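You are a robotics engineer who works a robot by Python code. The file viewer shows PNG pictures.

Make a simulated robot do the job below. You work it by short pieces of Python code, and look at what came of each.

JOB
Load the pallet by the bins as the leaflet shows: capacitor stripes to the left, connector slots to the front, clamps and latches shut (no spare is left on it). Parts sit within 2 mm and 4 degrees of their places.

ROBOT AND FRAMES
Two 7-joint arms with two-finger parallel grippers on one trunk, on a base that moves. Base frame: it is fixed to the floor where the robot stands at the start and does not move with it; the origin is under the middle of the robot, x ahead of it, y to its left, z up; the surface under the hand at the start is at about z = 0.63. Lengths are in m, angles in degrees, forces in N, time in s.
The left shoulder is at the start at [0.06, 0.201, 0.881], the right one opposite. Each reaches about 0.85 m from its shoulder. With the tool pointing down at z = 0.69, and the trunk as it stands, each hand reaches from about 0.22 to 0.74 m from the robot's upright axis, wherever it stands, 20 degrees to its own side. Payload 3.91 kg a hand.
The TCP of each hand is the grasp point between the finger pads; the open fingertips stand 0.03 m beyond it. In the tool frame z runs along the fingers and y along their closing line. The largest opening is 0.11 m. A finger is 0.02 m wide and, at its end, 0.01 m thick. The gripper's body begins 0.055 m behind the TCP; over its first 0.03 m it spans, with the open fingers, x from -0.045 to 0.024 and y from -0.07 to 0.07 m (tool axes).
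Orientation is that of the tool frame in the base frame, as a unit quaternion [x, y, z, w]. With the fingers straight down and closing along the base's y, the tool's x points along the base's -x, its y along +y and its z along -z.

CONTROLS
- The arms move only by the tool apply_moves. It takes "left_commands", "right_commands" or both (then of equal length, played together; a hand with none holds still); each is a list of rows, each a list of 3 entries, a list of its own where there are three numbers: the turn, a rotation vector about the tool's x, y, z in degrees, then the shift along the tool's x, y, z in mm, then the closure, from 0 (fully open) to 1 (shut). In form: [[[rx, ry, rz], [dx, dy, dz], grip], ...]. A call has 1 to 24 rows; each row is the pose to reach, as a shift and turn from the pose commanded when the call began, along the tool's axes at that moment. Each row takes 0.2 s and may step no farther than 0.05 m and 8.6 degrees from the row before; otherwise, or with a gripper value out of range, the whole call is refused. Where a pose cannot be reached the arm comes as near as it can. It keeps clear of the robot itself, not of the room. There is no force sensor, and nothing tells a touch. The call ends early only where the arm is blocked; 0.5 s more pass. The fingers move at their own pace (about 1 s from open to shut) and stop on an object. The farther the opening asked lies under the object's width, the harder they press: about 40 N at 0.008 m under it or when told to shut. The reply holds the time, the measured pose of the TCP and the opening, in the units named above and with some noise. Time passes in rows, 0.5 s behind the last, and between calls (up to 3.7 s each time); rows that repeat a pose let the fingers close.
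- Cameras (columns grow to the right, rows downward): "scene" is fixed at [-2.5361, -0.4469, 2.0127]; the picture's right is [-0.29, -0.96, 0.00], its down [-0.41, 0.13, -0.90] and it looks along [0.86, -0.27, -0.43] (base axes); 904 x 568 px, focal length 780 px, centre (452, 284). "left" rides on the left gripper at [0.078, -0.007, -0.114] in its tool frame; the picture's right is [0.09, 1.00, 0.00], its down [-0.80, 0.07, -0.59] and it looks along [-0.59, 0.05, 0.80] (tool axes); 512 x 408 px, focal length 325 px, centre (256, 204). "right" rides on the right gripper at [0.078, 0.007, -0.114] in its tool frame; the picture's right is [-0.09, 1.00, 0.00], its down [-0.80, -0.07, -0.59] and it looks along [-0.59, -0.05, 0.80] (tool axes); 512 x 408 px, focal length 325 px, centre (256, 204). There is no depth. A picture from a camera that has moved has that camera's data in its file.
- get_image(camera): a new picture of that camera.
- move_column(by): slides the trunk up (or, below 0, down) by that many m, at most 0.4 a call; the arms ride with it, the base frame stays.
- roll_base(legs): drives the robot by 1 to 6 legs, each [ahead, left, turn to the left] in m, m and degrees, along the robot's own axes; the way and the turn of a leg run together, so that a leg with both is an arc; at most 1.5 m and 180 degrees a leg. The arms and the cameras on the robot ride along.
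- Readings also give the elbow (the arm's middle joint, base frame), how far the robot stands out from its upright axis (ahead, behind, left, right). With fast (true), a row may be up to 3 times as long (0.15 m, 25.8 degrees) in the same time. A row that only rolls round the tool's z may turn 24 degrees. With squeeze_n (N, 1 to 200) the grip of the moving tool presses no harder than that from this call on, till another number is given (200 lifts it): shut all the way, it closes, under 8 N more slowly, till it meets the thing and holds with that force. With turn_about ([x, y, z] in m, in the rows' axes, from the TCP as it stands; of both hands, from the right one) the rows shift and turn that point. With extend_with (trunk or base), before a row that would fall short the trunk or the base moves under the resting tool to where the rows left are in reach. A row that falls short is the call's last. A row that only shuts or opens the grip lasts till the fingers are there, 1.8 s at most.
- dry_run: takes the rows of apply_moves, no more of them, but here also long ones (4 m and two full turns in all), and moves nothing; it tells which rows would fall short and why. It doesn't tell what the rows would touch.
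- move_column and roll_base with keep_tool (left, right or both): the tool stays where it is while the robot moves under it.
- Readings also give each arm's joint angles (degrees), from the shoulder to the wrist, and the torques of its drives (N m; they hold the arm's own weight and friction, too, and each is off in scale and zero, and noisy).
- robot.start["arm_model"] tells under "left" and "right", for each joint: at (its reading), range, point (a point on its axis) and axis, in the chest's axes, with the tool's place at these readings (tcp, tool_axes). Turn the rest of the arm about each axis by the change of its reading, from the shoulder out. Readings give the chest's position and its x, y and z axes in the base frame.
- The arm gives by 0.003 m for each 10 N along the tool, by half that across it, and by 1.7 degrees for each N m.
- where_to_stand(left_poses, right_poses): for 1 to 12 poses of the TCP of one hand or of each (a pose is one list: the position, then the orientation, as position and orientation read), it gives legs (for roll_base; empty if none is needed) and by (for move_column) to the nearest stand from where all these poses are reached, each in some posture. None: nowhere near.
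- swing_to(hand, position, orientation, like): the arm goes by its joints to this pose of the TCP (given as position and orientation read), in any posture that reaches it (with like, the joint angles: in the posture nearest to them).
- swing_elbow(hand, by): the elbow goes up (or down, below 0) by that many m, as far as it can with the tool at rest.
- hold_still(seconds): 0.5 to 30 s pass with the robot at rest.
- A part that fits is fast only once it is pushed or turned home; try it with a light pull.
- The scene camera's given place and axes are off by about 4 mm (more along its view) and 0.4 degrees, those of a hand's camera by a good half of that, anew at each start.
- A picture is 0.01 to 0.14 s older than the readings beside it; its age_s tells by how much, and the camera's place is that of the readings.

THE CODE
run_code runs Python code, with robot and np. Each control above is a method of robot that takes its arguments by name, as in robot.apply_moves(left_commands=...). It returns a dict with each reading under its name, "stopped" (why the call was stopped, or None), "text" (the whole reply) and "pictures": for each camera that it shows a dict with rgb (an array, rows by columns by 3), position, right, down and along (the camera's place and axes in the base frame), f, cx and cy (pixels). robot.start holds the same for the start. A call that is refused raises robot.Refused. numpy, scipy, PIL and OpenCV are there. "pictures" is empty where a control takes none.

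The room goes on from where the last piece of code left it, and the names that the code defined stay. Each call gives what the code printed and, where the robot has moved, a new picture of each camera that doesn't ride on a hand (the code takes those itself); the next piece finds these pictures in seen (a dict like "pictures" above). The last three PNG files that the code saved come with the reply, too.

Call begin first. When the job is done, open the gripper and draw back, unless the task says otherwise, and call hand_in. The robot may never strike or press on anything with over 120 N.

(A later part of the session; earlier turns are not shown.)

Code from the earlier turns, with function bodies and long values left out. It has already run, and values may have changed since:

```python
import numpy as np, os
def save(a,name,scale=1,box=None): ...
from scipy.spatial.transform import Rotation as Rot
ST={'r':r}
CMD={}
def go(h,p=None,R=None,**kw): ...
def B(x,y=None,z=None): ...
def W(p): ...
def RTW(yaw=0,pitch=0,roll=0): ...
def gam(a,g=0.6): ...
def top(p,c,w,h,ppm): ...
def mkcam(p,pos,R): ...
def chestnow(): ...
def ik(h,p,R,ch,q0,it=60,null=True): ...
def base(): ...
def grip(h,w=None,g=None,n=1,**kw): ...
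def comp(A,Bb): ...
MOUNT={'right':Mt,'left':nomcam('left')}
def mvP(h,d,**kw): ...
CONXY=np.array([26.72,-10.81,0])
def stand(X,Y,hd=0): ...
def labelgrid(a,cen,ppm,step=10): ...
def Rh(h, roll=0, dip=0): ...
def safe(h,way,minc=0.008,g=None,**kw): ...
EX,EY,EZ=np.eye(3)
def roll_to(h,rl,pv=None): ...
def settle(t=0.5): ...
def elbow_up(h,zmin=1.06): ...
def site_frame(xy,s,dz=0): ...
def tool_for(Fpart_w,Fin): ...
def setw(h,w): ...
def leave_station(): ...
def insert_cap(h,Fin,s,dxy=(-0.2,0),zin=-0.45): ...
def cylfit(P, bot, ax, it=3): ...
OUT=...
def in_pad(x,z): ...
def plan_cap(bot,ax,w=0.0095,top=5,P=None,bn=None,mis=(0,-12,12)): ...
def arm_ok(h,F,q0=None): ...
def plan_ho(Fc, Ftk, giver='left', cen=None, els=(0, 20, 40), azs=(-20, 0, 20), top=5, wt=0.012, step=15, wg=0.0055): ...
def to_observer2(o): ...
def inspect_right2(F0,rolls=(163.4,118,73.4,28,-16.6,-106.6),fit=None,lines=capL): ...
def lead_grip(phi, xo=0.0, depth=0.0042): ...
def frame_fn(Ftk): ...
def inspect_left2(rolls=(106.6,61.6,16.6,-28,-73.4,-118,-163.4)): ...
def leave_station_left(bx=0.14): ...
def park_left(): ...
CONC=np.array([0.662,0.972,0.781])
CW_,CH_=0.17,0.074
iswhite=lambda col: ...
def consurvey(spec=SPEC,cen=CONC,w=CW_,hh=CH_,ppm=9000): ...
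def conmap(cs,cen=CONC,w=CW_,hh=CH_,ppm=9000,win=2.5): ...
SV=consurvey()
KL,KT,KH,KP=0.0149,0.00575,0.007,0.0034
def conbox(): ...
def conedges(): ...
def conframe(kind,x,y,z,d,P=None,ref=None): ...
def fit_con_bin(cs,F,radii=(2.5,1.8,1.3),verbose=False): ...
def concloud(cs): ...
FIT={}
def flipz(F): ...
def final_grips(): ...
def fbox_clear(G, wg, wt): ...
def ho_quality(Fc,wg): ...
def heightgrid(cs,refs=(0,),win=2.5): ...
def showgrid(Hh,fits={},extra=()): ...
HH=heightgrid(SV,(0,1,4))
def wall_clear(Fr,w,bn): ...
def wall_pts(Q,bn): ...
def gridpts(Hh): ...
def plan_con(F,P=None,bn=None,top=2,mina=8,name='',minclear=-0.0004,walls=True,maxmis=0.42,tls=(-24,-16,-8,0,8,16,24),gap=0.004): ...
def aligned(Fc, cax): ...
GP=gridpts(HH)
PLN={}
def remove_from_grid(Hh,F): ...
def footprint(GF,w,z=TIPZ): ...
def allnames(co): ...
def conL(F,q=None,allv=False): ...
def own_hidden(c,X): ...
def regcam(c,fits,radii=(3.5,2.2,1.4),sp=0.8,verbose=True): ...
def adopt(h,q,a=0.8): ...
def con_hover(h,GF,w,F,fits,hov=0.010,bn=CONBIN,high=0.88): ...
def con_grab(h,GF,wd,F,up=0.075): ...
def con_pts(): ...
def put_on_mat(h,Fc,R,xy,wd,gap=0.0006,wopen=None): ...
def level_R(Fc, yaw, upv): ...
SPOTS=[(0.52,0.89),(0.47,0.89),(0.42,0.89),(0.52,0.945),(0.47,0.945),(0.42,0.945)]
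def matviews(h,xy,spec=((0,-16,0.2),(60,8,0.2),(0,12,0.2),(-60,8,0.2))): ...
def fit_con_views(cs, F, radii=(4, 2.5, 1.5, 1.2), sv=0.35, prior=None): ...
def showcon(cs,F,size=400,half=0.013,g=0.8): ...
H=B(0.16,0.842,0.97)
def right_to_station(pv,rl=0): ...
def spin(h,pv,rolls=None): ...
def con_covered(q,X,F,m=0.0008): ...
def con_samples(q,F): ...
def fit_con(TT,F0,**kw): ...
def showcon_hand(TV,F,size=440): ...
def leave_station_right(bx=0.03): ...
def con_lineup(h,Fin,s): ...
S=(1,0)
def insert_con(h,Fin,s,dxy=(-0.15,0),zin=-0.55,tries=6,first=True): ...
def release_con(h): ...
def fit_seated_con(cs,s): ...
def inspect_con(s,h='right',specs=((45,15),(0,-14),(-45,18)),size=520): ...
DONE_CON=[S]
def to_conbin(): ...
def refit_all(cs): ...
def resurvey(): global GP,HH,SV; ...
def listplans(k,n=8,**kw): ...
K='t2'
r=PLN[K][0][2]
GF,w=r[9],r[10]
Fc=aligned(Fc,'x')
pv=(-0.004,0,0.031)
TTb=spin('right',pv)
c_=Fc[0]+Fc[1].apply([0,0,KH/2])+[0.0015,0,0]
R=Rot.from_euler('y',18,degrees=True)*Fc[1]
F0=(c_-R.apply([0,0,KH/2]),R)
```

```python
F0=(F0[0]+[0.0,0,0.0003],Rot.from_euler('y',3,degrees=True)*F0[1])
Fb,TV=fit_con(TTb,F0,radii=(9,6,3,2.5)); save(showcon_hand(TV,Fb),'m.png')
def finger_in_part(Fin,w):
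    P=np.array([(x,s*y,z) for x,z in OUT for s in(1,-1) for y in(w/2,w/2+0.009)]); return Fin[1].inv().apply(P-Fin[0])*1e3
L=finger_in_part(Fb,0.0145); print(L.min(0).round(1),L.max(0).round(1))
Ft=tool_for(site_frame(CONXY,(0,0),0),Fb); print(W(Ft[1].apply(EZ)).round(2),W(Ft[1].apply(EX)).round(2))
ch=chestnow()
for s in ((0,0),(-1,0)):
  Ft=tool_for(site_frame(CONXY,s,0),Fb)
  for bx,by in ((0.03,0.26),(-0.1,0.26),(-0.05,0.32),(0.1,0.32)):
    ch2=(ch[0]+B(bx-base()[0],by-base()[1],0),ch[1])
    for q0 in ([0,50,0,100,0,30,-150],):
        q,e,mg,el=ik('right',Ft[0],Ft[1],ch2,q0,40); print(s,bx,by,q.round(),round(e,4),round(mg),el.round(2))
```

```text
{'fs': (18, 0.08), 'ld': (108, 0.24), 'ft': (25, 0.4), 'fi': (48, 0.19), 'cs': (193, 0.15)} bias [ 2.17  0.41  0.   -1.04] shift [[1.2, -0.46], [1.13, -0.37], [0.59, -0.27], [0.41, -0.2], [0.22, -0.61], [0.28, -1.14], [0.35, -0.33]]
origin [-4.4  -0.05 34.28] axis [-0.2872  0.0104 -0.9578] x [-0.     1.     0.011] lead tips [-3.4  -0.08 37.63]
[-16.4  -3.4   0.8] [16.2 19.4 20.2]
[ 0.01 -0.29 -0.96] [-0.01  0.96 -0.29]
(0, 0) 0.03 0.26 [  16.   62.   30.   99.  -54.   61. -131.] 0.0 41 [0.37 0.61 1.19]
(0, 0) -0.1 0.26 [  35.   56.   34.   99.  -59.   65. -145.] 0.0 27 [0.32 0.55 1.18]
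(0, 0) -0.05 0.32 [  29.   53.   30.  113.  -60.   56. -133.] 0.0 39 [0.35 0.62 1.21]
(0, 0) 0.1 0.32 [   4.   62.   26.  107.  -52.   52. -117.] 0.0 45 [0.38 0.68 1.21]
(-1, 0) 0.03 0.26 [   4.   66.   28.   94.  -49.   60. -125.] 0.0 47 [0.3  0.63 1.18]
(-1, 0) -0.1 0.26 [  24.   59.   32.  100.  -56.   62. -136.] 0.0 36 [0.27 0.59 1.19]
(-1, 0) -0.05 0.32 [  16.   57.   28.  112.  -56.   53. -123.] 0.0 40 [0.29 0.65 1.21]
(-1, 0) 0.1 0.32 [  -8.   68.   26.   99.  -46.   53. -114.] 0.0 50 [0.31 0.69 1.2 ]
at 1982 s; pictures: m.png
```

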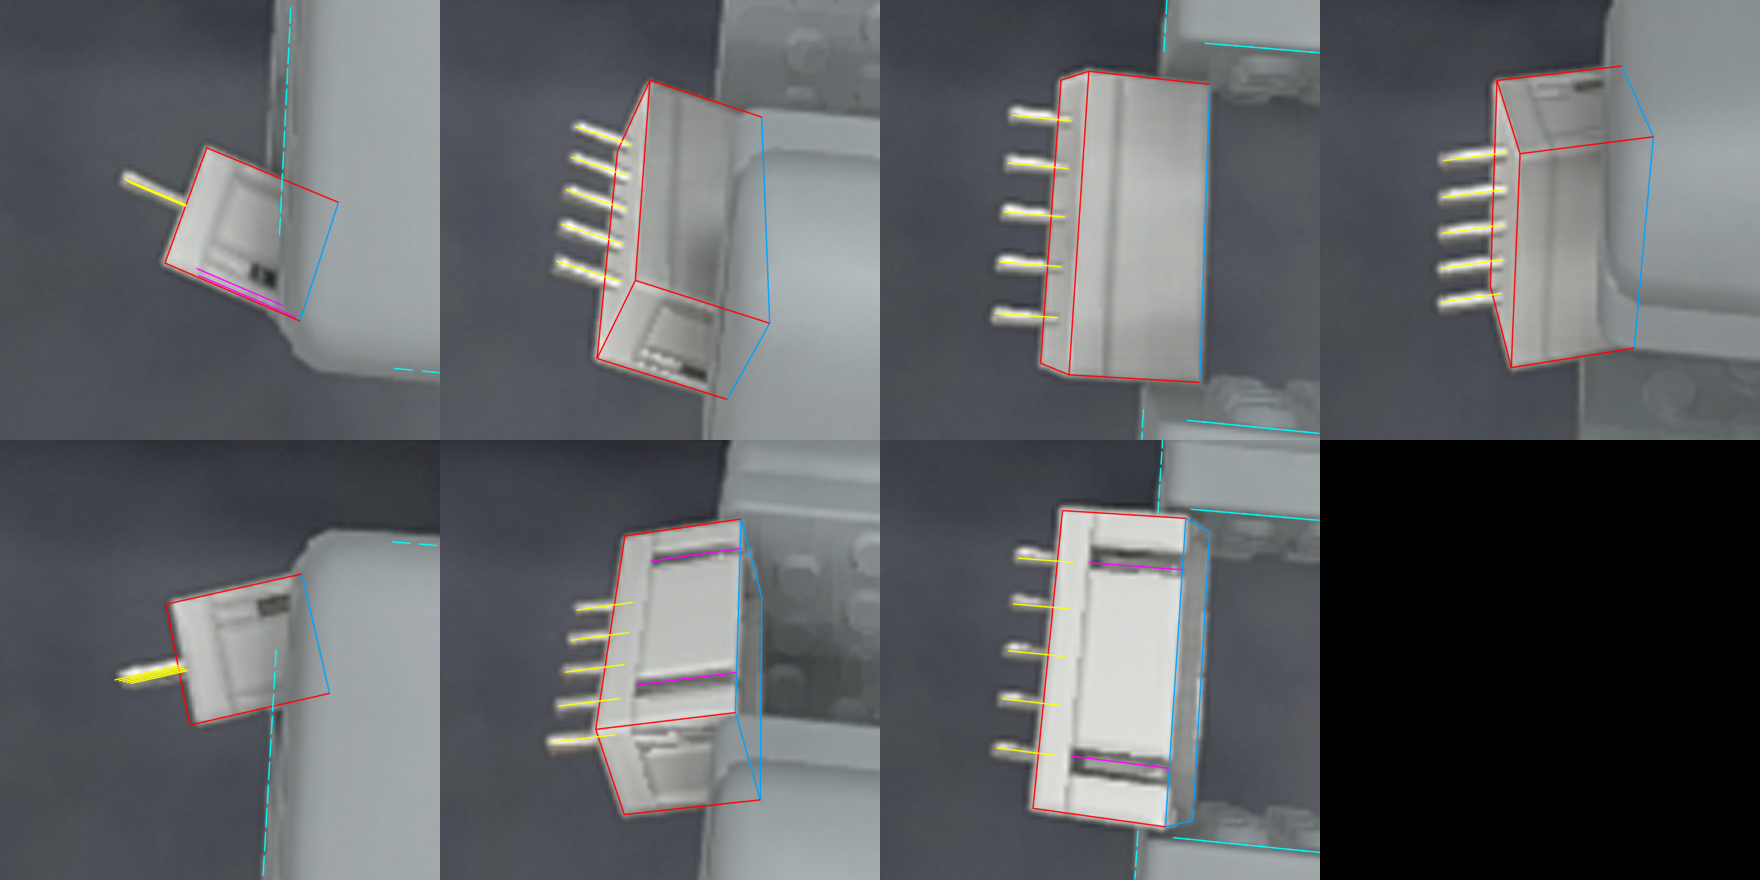

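```python
leave_station_right(0.0); S=(-1,1)
go('right',B(0.15,0.76,0.90),RTW(135,0),step=0.02); elbow_up('right',1.15)
c=con_lineup('right',Fb,S); print(ST['r']['right_joint angles'])
```

```text
REFUSED clearance hands 7.5 env 79.1
Traceback (most recent call last):
  File "code191", line 1, in <module>
    leave_station_right(0.0); S=(-1,1)
    ~~~~~~~~~~~~~~~~~~~^^^^^
  File "code181", line 2, in leave_station_right
    Fo=CMD['left']; b=base(); safe('left',[(Fo[0]+B(-0.15,-0.05,0.08),Fo[1]),(B(b[0]-0.28,b[1]+0.36,1.02),RTW(0,0))],g=0); roll_to('right',16.6,pv)
                              ~~~~^^^^^^^^^^^^^^^^^^^^^^^^^^^^^^^^^^^^^^^^^^^^^^^^^^^^^^^^^^^^^^^^^^^^^^^^^^^^^^^^^^^^^^^
  File "code81", line 30, in safe
    if cl<minc or en<0.008: print('REFUSED clearance hands %.1f env %.1f'%(cl*1e3,en*1e3)); raise Short()
                                                                                            ^^^^^^^^^^^^^
Short
at 1982 s; pictures: none, as the robot has not moved
```

```python
def leave_station_right(bx=0.03):
    Fo=CMD['left']; b=base(); safe('left',[(Fo[0]+B(-0.15,-0.05,0.08),Fo[1])]); safe('left',[(B(b[0]-0.28,b[1]+0.36,1.02),RTW(0,0))],g=0); roll_to('right',16.6,pv)
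    safe('right',[(H+B(0.12,-0.02,0.02),Rh('right',0,35)),(B(W(H)[0]+0.2,0.82,0.95),RTW(90,0))],step=0.025); elbow_up('right',1.15); stand(bx,0.26)
leave_station_right(0.0); S=(-1,1)
go('right',B(0.15,0.76,0.90),RTW(135,0),step=0.02); elbow_up('right',1.15)
c=con_lineup('right',Fb,S); print(ST['r']['right_joint angles'])
```

```text
base [ 0.0011  0.2636 -0.3   ] None
 tips [ 1.25 -0.61 20.78] rot [-0.22  0.15  0.11] n 84 w 0.0143
  servo tips [ 1.28 -0.65 20.82] rot [-0.22  0.14  0.11] n 83 w 0.0143
  servo tips [ 0.06 -0.21 10.15] rot [ 0.09 -0.21  0.13] n 71 w 0.0143
[-14.3, 64.6, -5.0, 77.8, -13.8, 59.4, -157.2]
at 2005 s; pictures: scene, m.png
```

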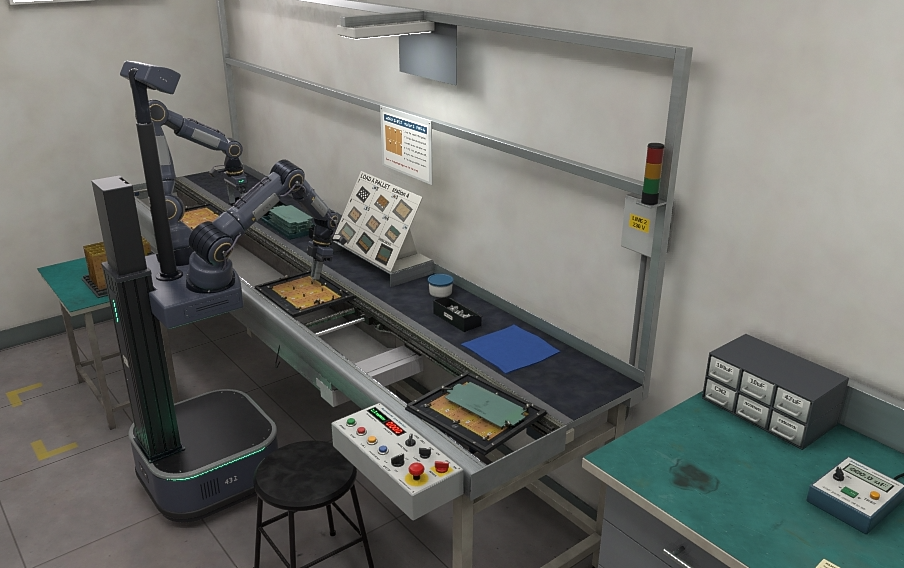

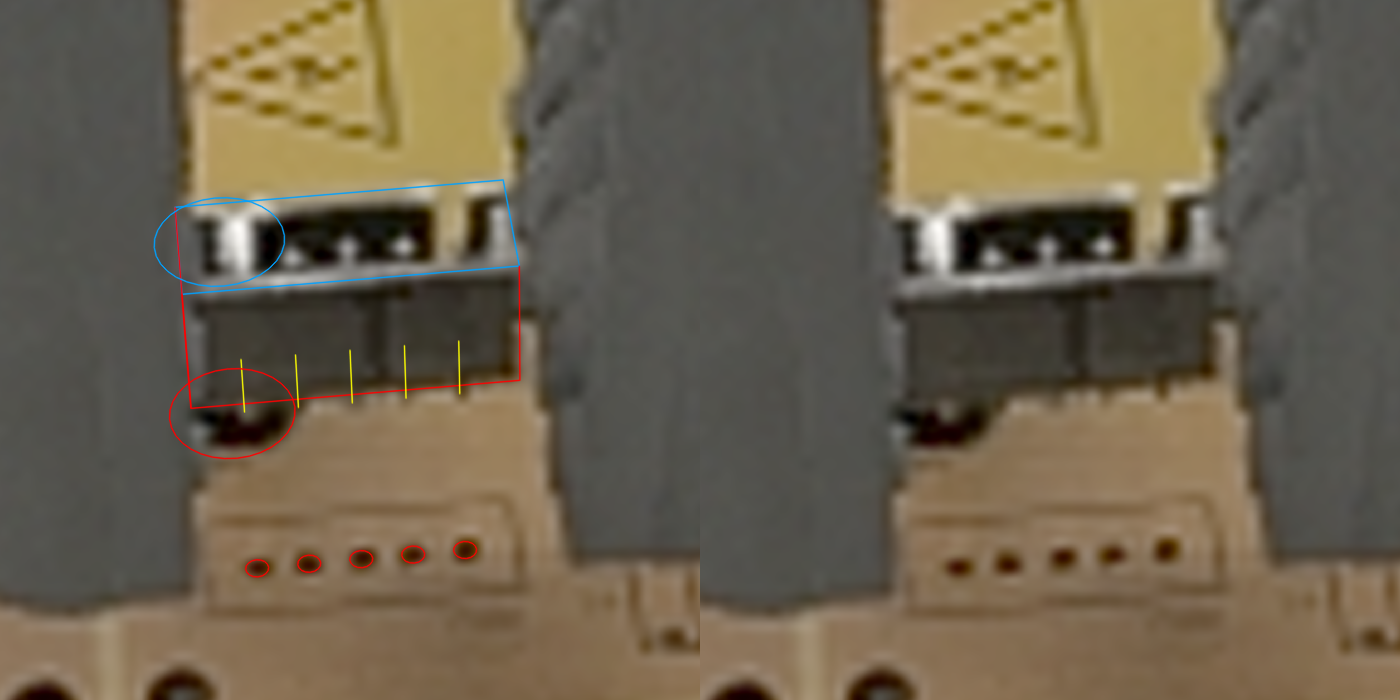

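```python
ok,e=insert_con('right',Fb,S,dxy=(0,0))
```

```text
feed 2.5 tips [ 0.41 -0.34  2.05] rot [ 0.08 -0.18  0.13] n 55 w 0.0143
     torques [-8.79, -19.47, 0.63, -5.56, 0.06, 0.29, -0.09]
  up   tips [ 0.77 -0.12  0.36] rot [ 0.1  -0.2   0.12] n 49 w 0.0143
  peck tips [ 0.25  0.32 -1.57] rot [ 0.05 -0.19  0.11] n 53 w 0.0143
feed -2.3 tips [ 0.36  0.31 -2.45] rot [ 0.02 -0.16  0.11] n 52 w 0.0143
     torques [-8.47, -19.67, 0.4, -5.8, -0.11, 0.13, -0.07]
feed -3.4 tips [ 0.15 -0.11 -3.31] rot [ 0.09 -0.19  0.13] n 46 w 0.0143
     torques [-8.75, -18.69, 0.63, -4.93, 0.08, 0.25, -0.09]
feed -4.4 tips [ 0.16 -0.12 -3.36] rot [-0.04 -0.16  0.13] n 46 w 0.0143
     torques [-7.98, -17.23, 0.31, -5.12, -0.07, -0.22, -0.09]
True
at 2012 s; pictures: scene, m.png
```

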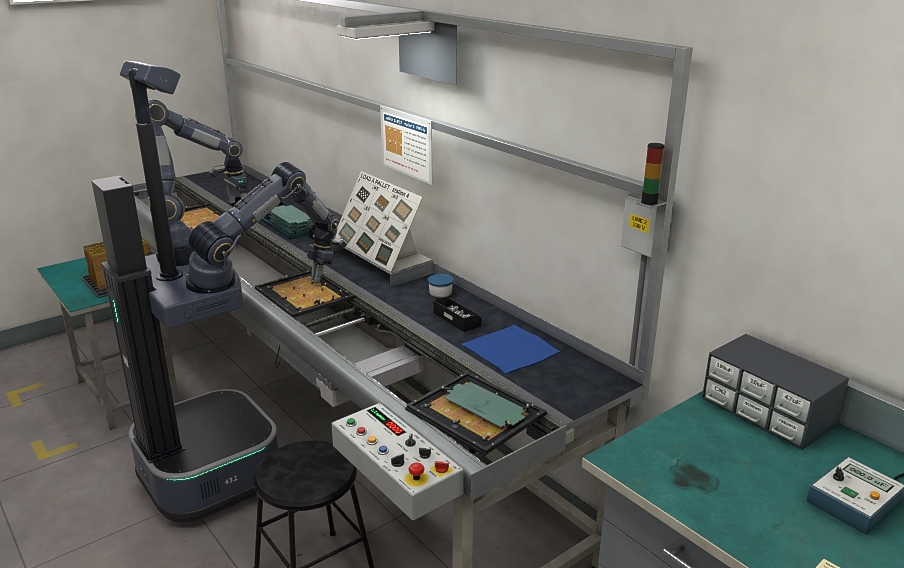

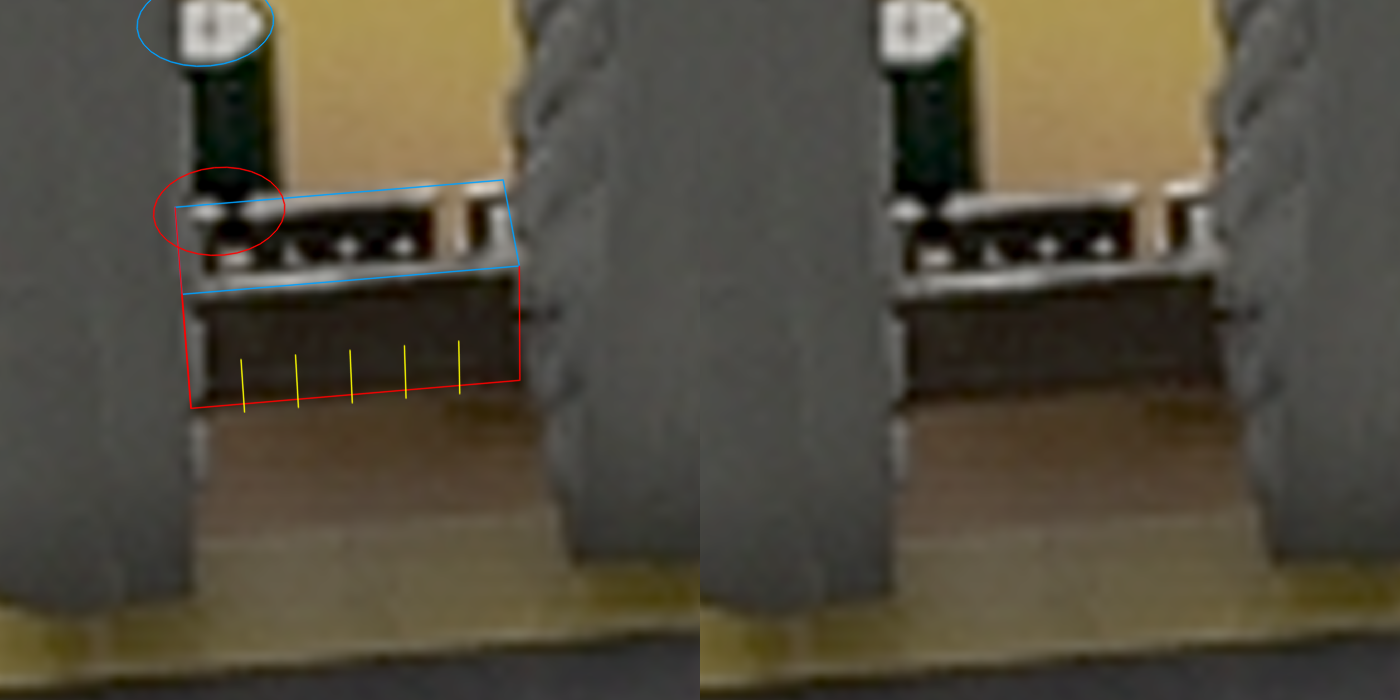

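```python
mvP('right',(0,0,1.0)); grip('right',0.0195); settle(0.8); print(ST['r']['right_width'])
assert ST['r']['right_width']>0.018
mvP('right',(0,1,6),step=0.002); mvP('right',(0,2,12),step=0.004); mvP('right',(0,0,60),step=0.02); setw('right',0.11)
go('right',CMD['right'][0]+[0,0,0.01],RTW(125,0)); go('right',None,RTW(70,0))
cs=inspect_con(S); DONE_CON.append(S)
to_conbin(); resurvey()
for k,F in FIT.items(): PLN[k]=plan_con(F,name=k,minclear=-0.0012,top=1,gap=0.003)
```

```text
right width 0.0191 None
0.0191
right width 0.1101 None
con (-1, 1) offset [ 0.17 -0.12  0.37] rot [-2.  -0.5 -0.4] n 123 res 0.09
base [0.2002 0.4447 0.    ] None
tracks 250 res 0.48097183374757435 -> 0.22249444548650388 [[0.3, -0.5, -0.5], [0.3, 0.4, 0.6], [0.0, -0.2, 0.0], [-0.4, 0.1, -0.1], [-0.2, -0.0, 0.6], [-0.0, 0.0, -0.1]]
common shift [ 0.24 -0.09 -2.11]
  c1 moved 2.3 (192, 0.1, 0.06)
  c4 moved 1.9 (192, 0.09, 0.06)
  c5 moved 1.8 (223, 0.12, -0.03)
  p1 moved 0.9 (123, 0.09, -0.02)
  c8 moved 2.1 (186, 0.09, 0.05)
  c10 moved 1.2 (192, 0.05, 0.11)
  p5 moved 1.0 (129, 0.06, -0.2)
  p6 moved 0.9 (160, 0.09, -0.09)
  c12 moved 1.4 (192, 0.07, 0.07)
 any  c1 score 8.3 close x yaw 86 tilt 0 bx 6 depth 4.0 area 22 clear 0.0 wall 8.8 mis 10
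 any  c2 score 3.2 close x yaw -41 tilt 8 bx 7 depth 2.0 area 8 clear -0.3 wall 1.9 mis 0
 any  c3 score 1.9 close x yaw 73 tilt 24 bx -8 depth 3.5 area 10 clear -0.5 wall 4.5 mis 13
 any  c5 score 2.6 close x yaw -30 tilt 0 bx -5 depth 2.5 area 11 clear -0.3 wall 8.1 mis 20
at 2056 s; pictures: scene, m2.png, m.png
```

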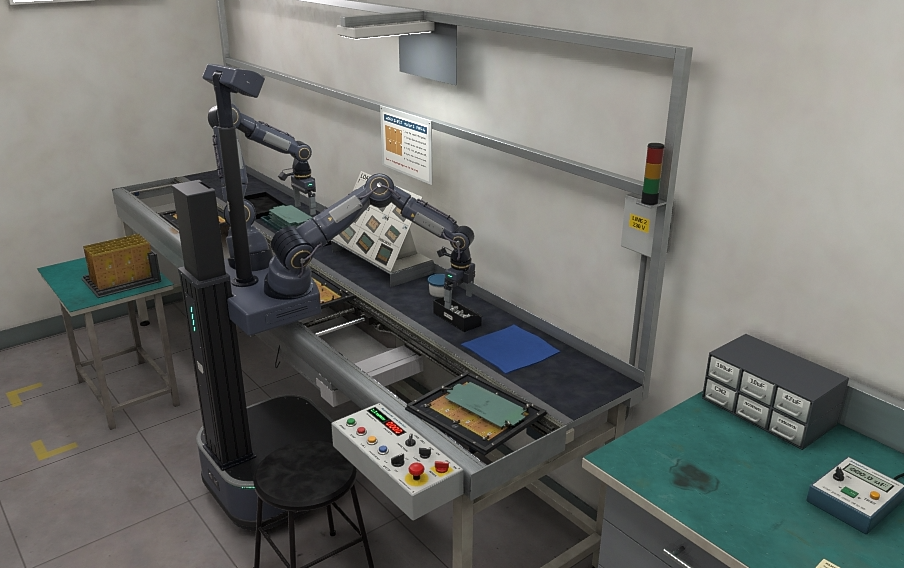

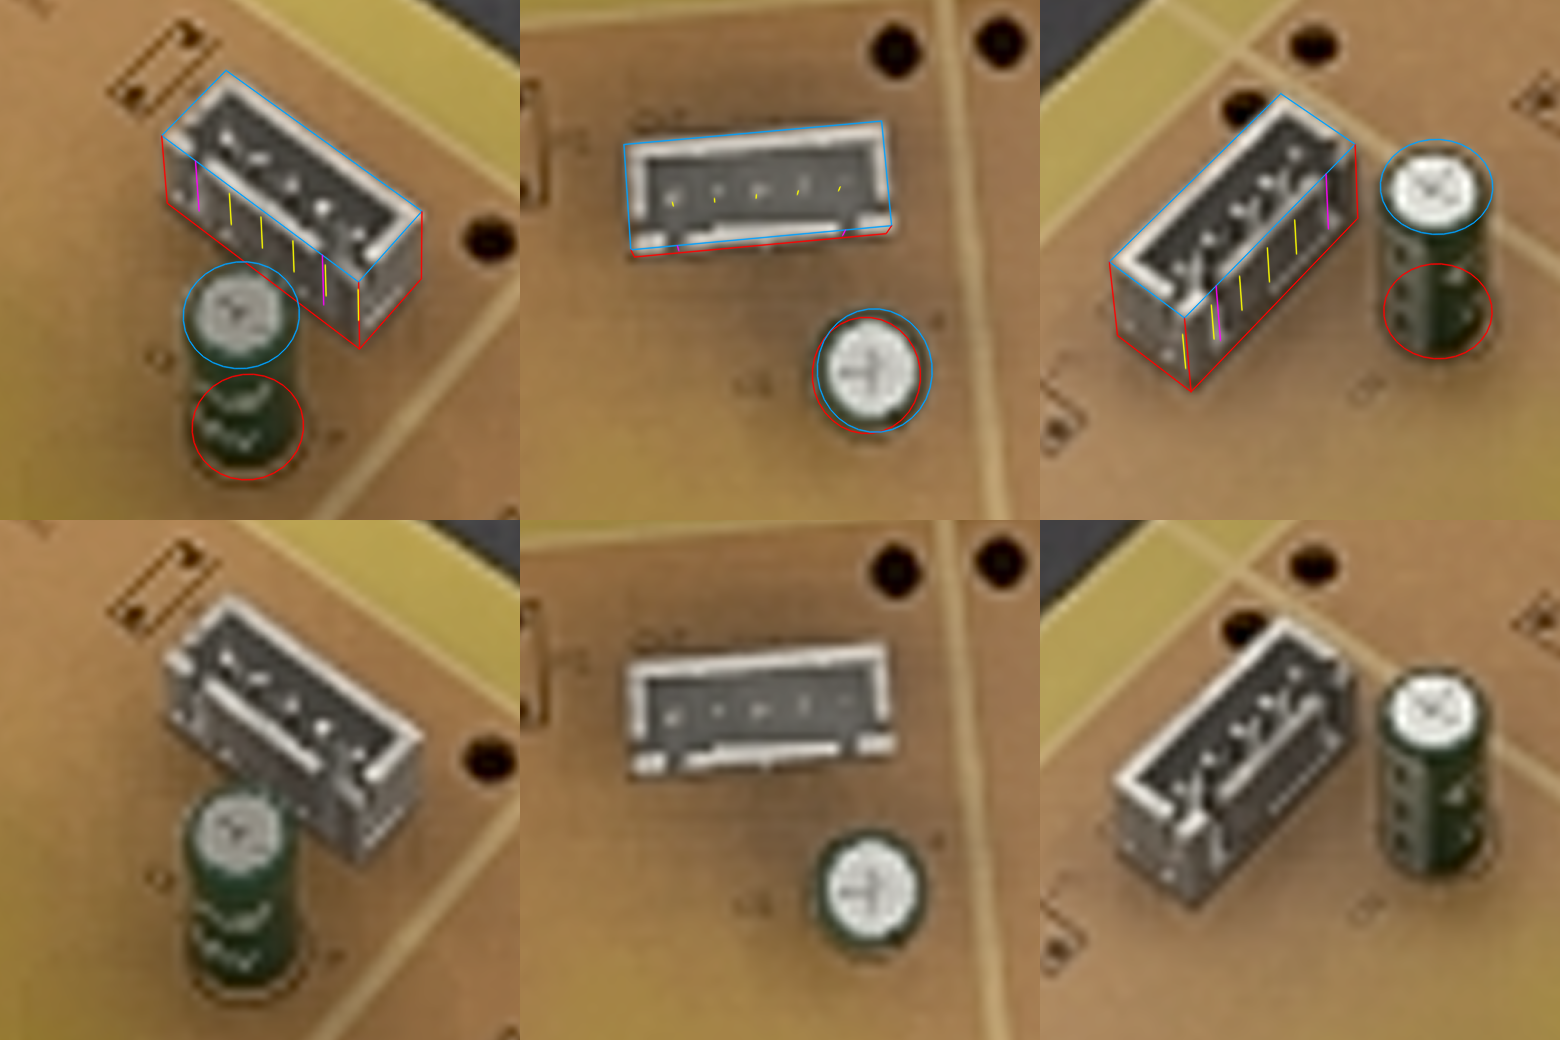

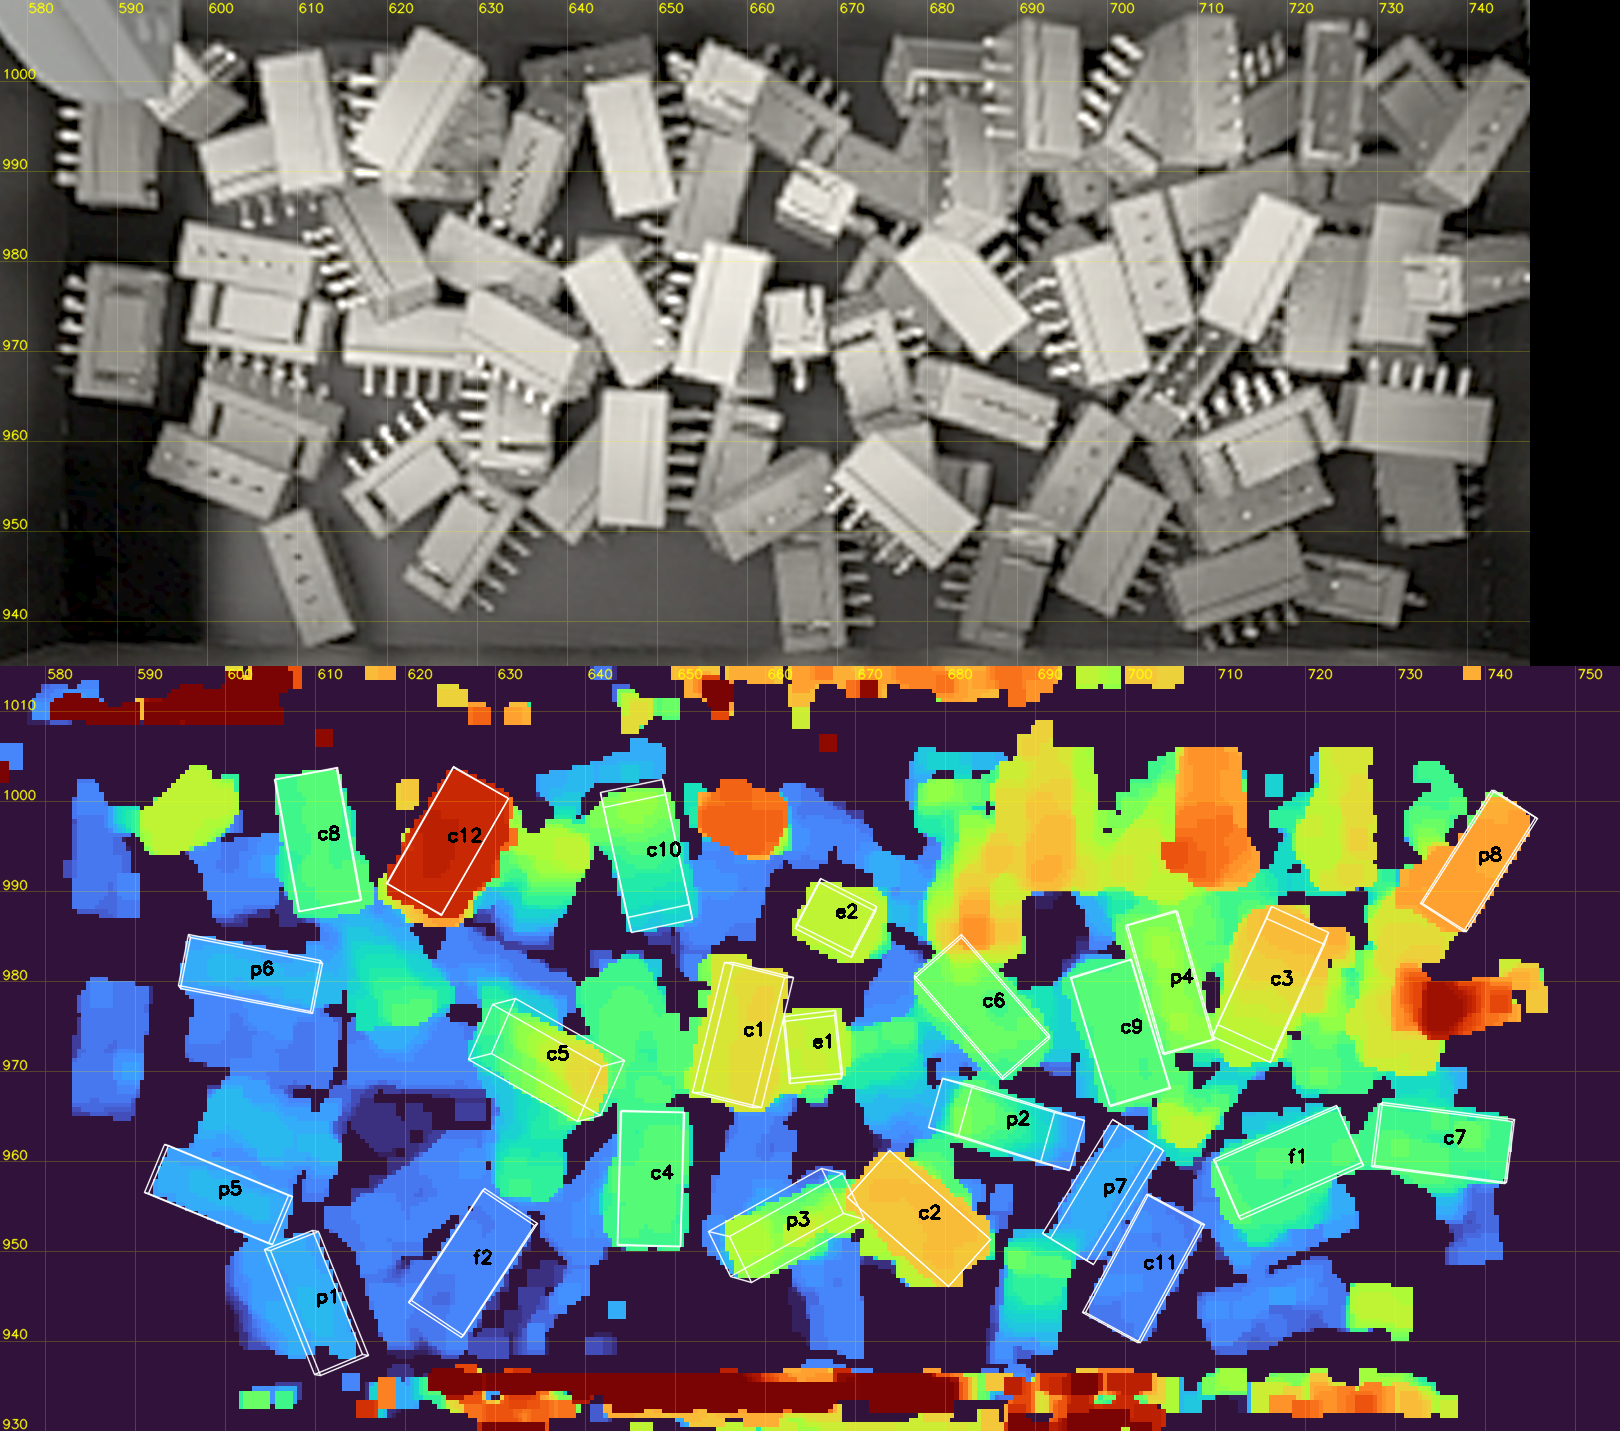

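```python
ANCH={'p1':0.7738,'p5':0.7737,'p6':0.7737,'f2':0.7731,'c11':0.7731,'p7':0.7735}
def concen(F): return F[0]+F[1].apply([0,0,KH/2])
def anchor(cs):
    dz=np.median([concen(FIT[k])[2]-z for k,z in ANCH.items() if k in FIT]); m=np.mean([c['position'] for c in cs],0); k=(m[2]-0.7735)/(m[2]-0.7735-dz); print('floor off by %.2f'%(dz*1e3)); out=[]
    for c in cs:
        d=(m+(c['position']-m)*k)-c['position']; T=(c['tool'][0]+d,c['tool'][1]); q=mkcam(c,*comp(T,MOUNT[c['h']])); q['tool']=T; out.append(q)
    for n,F in list(FIT.items()):
        c=concen(F); FIT[n]=fit_con_bin(out,(F[0]+(m+(c-m)*k-c),F[1]),radii=(1.5,1.2))[0]
    return out
def showheap():
    col=top(SV[0],CONC,CW_,CH_,9000); a=labelgrid(gam(col,0.6)*1.1,CONC,9000); g=showgrid(HH,FIT)
    save(np.vstack([np.pad(a,((0,0),(0,g.shape[1]-a.shape[1]),(0,0))),g]),'m.png')
def resurvey():
    global SV,HH,GP
    SV=consurvey(); refit_all(SV); SV=anchor(SV); HH=heightgrid(SV,(0,1,4)); GP=gridpts(HH); showheap()
SV=anchor(SV); HH=heightgrid(SV,(0,1,4)); GP=gridpts(HH)
for k,v in {'c13':('back',645.3,974.3,782,(0.87,0.5)),'p9':('pins',635,989.5,781,(0.94,-0.34)),'g1':('back',618.5,980.5,781,(-0.85,-0.52))}.items():
    F=conframe(*v,P=GP); FIT[k],st=fit_con_bin(SV,F); print(k,st,FIT[k][1].inv().apply([0,0,1]).round(2))
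save(np.vstack([showcon(SV[:5],FIT[k],size=300,g=0.9)[:300] for k in ('c1','c13','p9','g1','c5')]),'m2.png')
for k,F in FIT.items(): PLN[k]=plan_con(F,name=k,minclear=-0.0012,top=1,gap=0.003)
listplans('c1',minclear=-0.001,gap=0.003)
```

```text
floor off by -1.95
c13 (191, 0.1, 0.02) [-0.    1.   -0.02]
p9 (212, 0.13, 0.14) [-0.69 -0.03 -0.72]
g1 (227, 0.14, 0.02) [-0.4   0.85 -0.33]
 any  c1 score 8.0 close x yaw 76 tilt -24 bx 8 depth 6.5 area 22 clear -0.3 wall 9.4 mis 2
 any  c2 score 3.2 close x yaw -31 tilt 0 bx 8 depth 2.0 area 8 clear 0.1 wall 1.8 mis 10
 any  c3 score 2.5 close x yaw 73 tilt 24 bx -8 depth 3.5 area 10 clear -0.3 wall 5.7 mis 13
 any  c5 score 2.1 close x yaw -30 tilt 8 bx -6 depth 2.5 area 8 clear -0.1 wall 11.4 mis 20
 any  c1 score 8.0 close x yaw 76 tilt -24 bx 8 depth 6.5 area 22 clear -0.3 wall 9.4 mis 2
0 score 8.0 close x yaw 76 tilt -24 bx 8 depth 6.5 area 22 clear -0.3 wall 9.4 w 18.1 mis 2 [-0.39  0.1  -0.91]
2 score 7.1 close x yaw 76 tilt -16 bx 7 depth 5.0 area 22 clear -0.6 wall 10.6 w 18.1 mis 2 [-0.27  0.07 -0.96]
4 score 6.6 close x yaw 86 tilt -8 bx 7 depth 5.0 area 23 clear -0.5 wall 10.8 w 18.9 mis 10 [-0.14  0.01 -0.99]
6 score 6.6 close x yaw 86 tilt 0 bx 7 depth 4.5 area 22 clear -0.5 wall 9.7 w 18.9 mis 10 [ 0.  0. -1.]
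11 score 6.4 close x yaw 86 tilt -16 bx 7 depth 5.0 area 22 clear -0.5 wall 10.7 w 18.9 mis 10 [-0.27  0.02 -0.96]
27 score 6.3 close x yaw 86 tilt -24 bx 7 depth 5.5 area 23 clear -0.5 wall 10.6 w 18.9 mis 10 [-0.41  0.03 -0.91]
31 score 6.3 close x yaw 86 tilt 24 bx -5 depth 4.0 area 22 clear -0.5 wall 8.3 w 18.9 mis 10 [ 0.41 -0.03 -0.91]
74 score 5.5 close x yaw 76 tilt 24 bx -6 depth 3.5 area 18 clear -0.7 wall 6.7 w 18.1 mis 2 [ 0.39 -0.1  -0.91]
at 2056 s; pictures: m2.png
```

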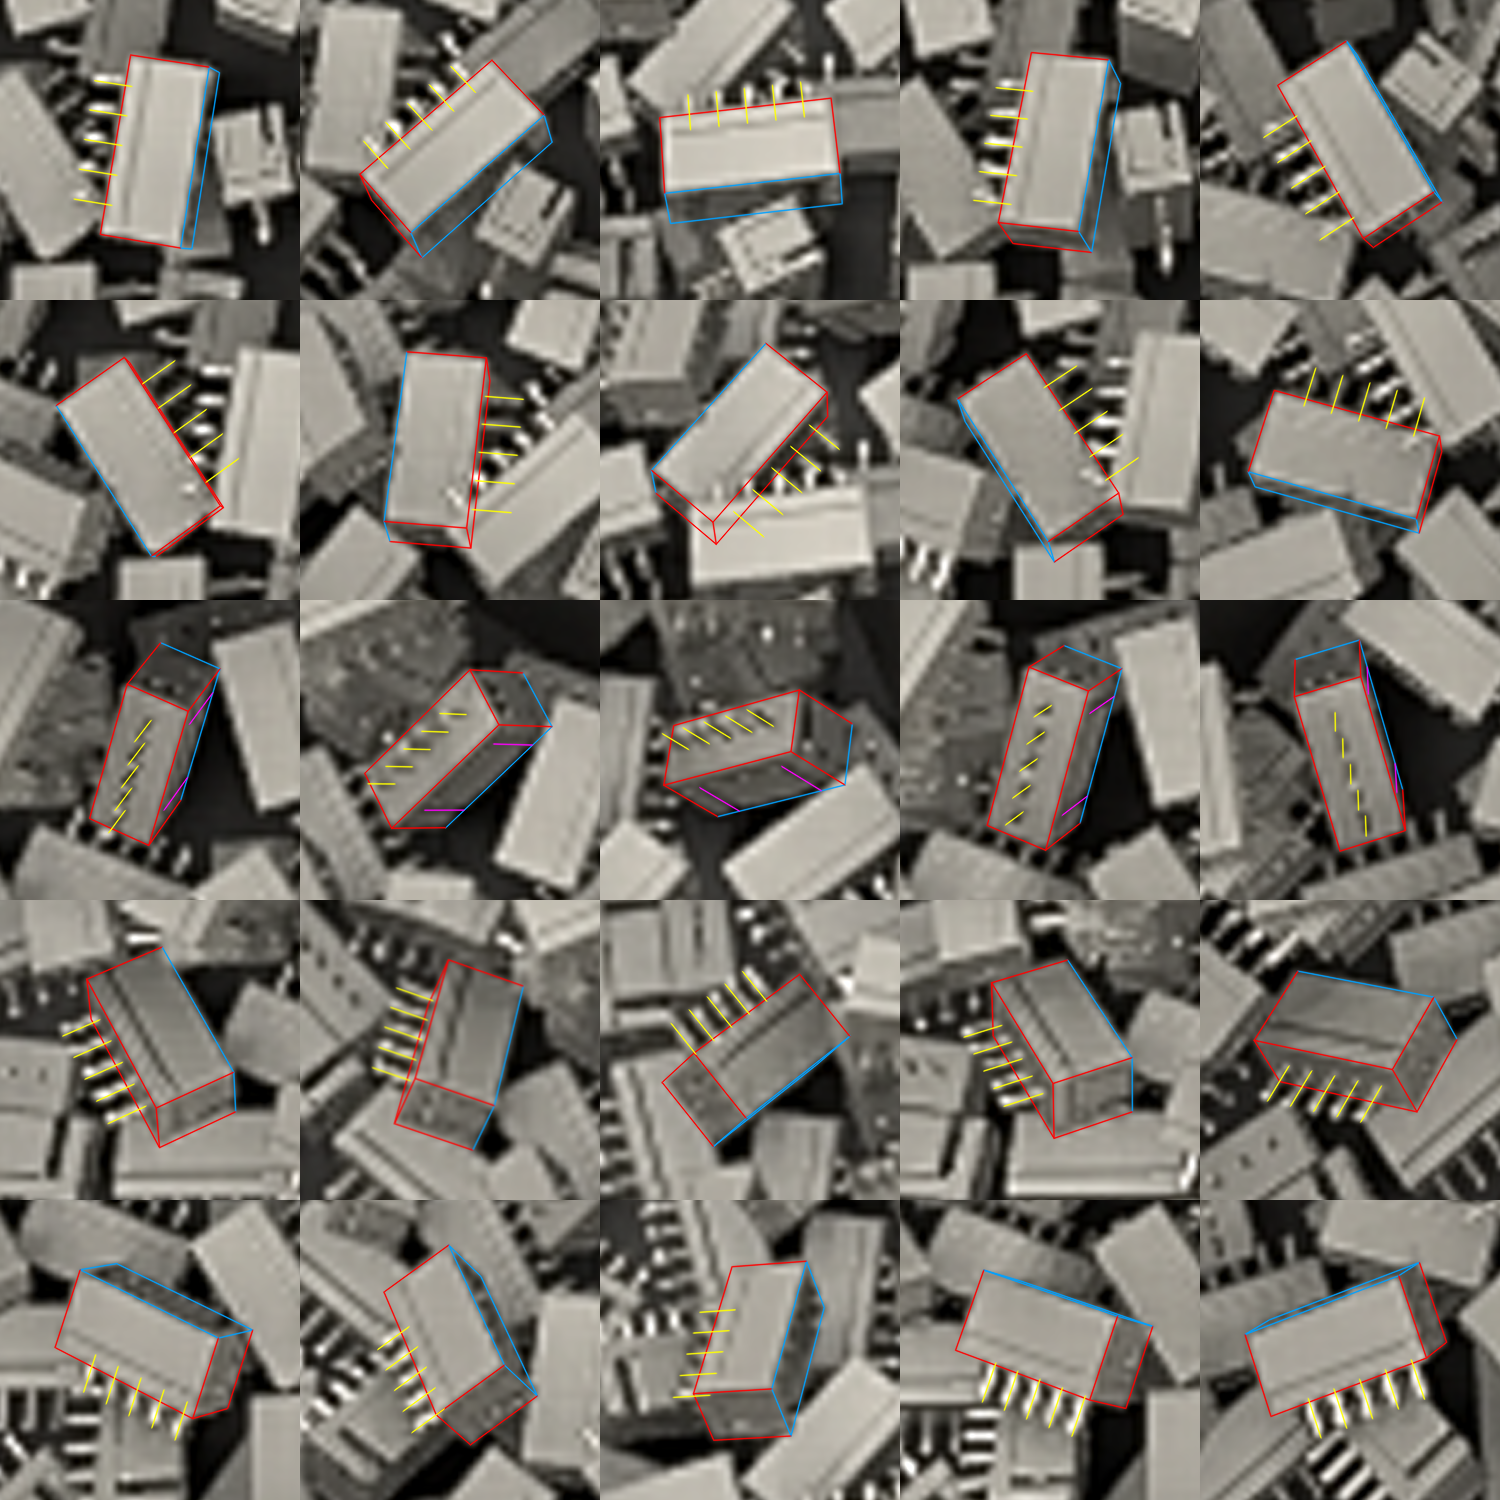

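```python
K='c1'; r=PLN[K][0][2]; GF,w=r[9],r[10]; GF=(GF[0]+[0,0,0.0004],GF[1]); print(r[:9])
con_hover('right',GF,w+0.0005,FIT[K],list(FIT.values()))
```

```text
[np.float64(7.091930517266439), 'x', np.float64(76.0596415298559), -16, np.float64(6.999999999999984), np.float64(5.0), np.float64(21.75), np.float64(-0.609836382068801), np.float64(10.55864775894555)]
reach True 58 [  35.   54.    1.   64.   -3.   57. -110.] wall 10.3
right width 0.0191 None
regcam n 589 res 0.15 shift [-0.35 -0.24  0.28]
regcam n 423 res 0.16 shift [ 0.67 -0.4   0.47]
at 2070 s; pictures: scene, m.png
```

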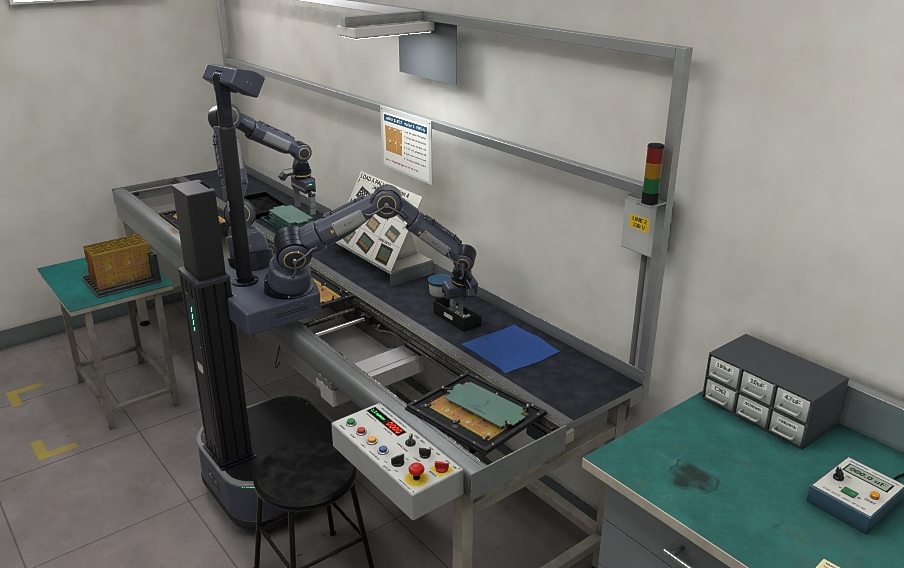

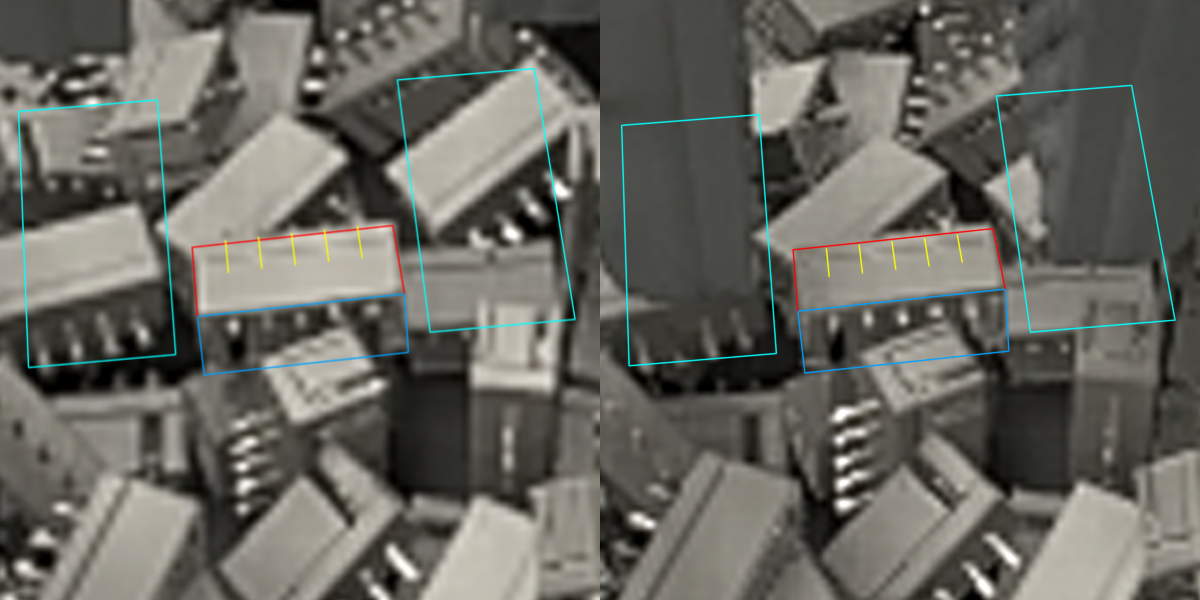

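```python
Fc=con_grab('right',GF,KL,FIT[K]); print(Fc[0],Fc[1].as_matrix().round(2))
```

```text
at depth err [ 0.6  0.9  3.3  0.3 -0.1  0.1] [-6.64, -15.96, -1.0, -4.81, -0.1, -0.5, -0.07]
right width 0.0144 None
lifted width 0.0144
[ 0.0039 -0.      0.03  ] [[-0.01 -0.42  0.91]
 [-1.    0.03  0.01]
 [-0.03 -0.9  -0.42]]
at 2080 s; pictures: scene, m.png
```

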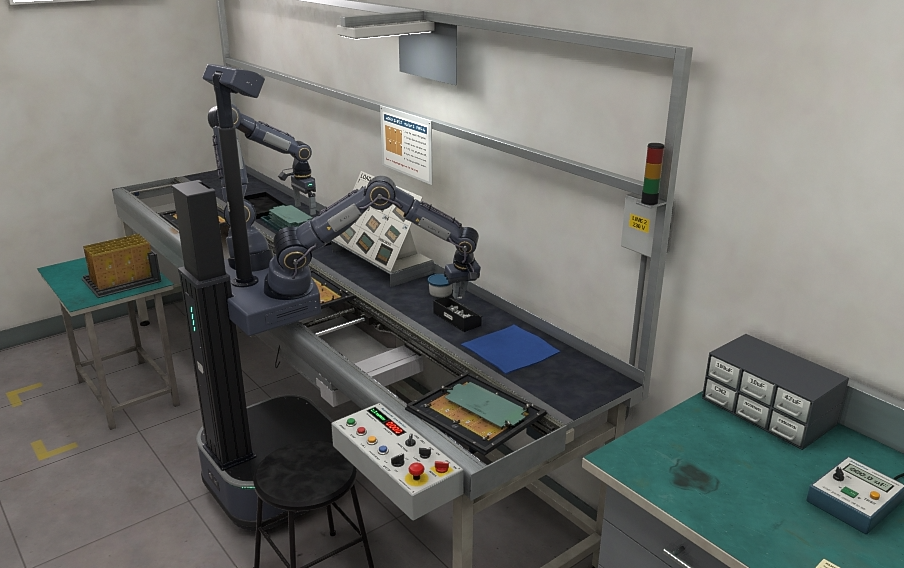

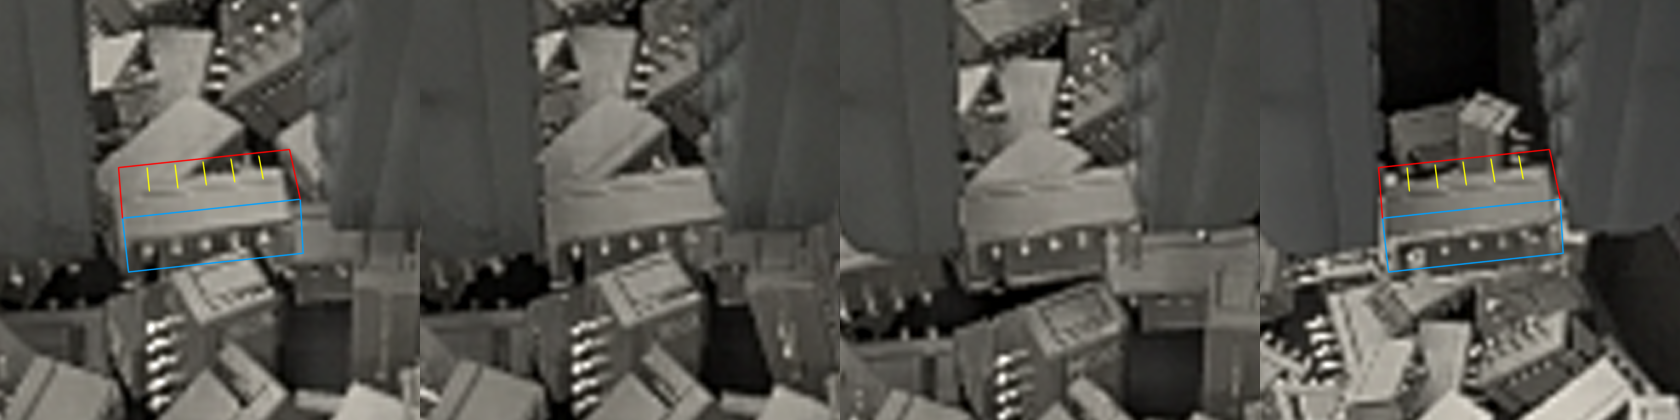

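```python
del FIT['c1']
Fc=aligned(Fc,'x'); Fc=(Fc[0]+[0,0,0.0027],Fc[1]); R=level_R(Fc,60,EY); R=RTW(60,0)*Rot.from_rotvec((RTW(60,0).inv()*R).as_rotvec()*0.45); print(W(R.apply(EZ)))
put_on_mat('right',Fc,R,SPOTS[0],KL,gap=0.0003)
```

```text
[-0.1699  0.0981 -0.9806]
finger above part bottom 4.9
torques [-7.11, -15.09, -0.65, -4.31, 0.04, -0.04, -0.09] [-6.89, -14.99, -0.71, -4.78, 0.05, -0.47, -0.09]
right width 0.0206 None
right width 0.0604 None
at 2094 s; pictures: scene, m.png
```

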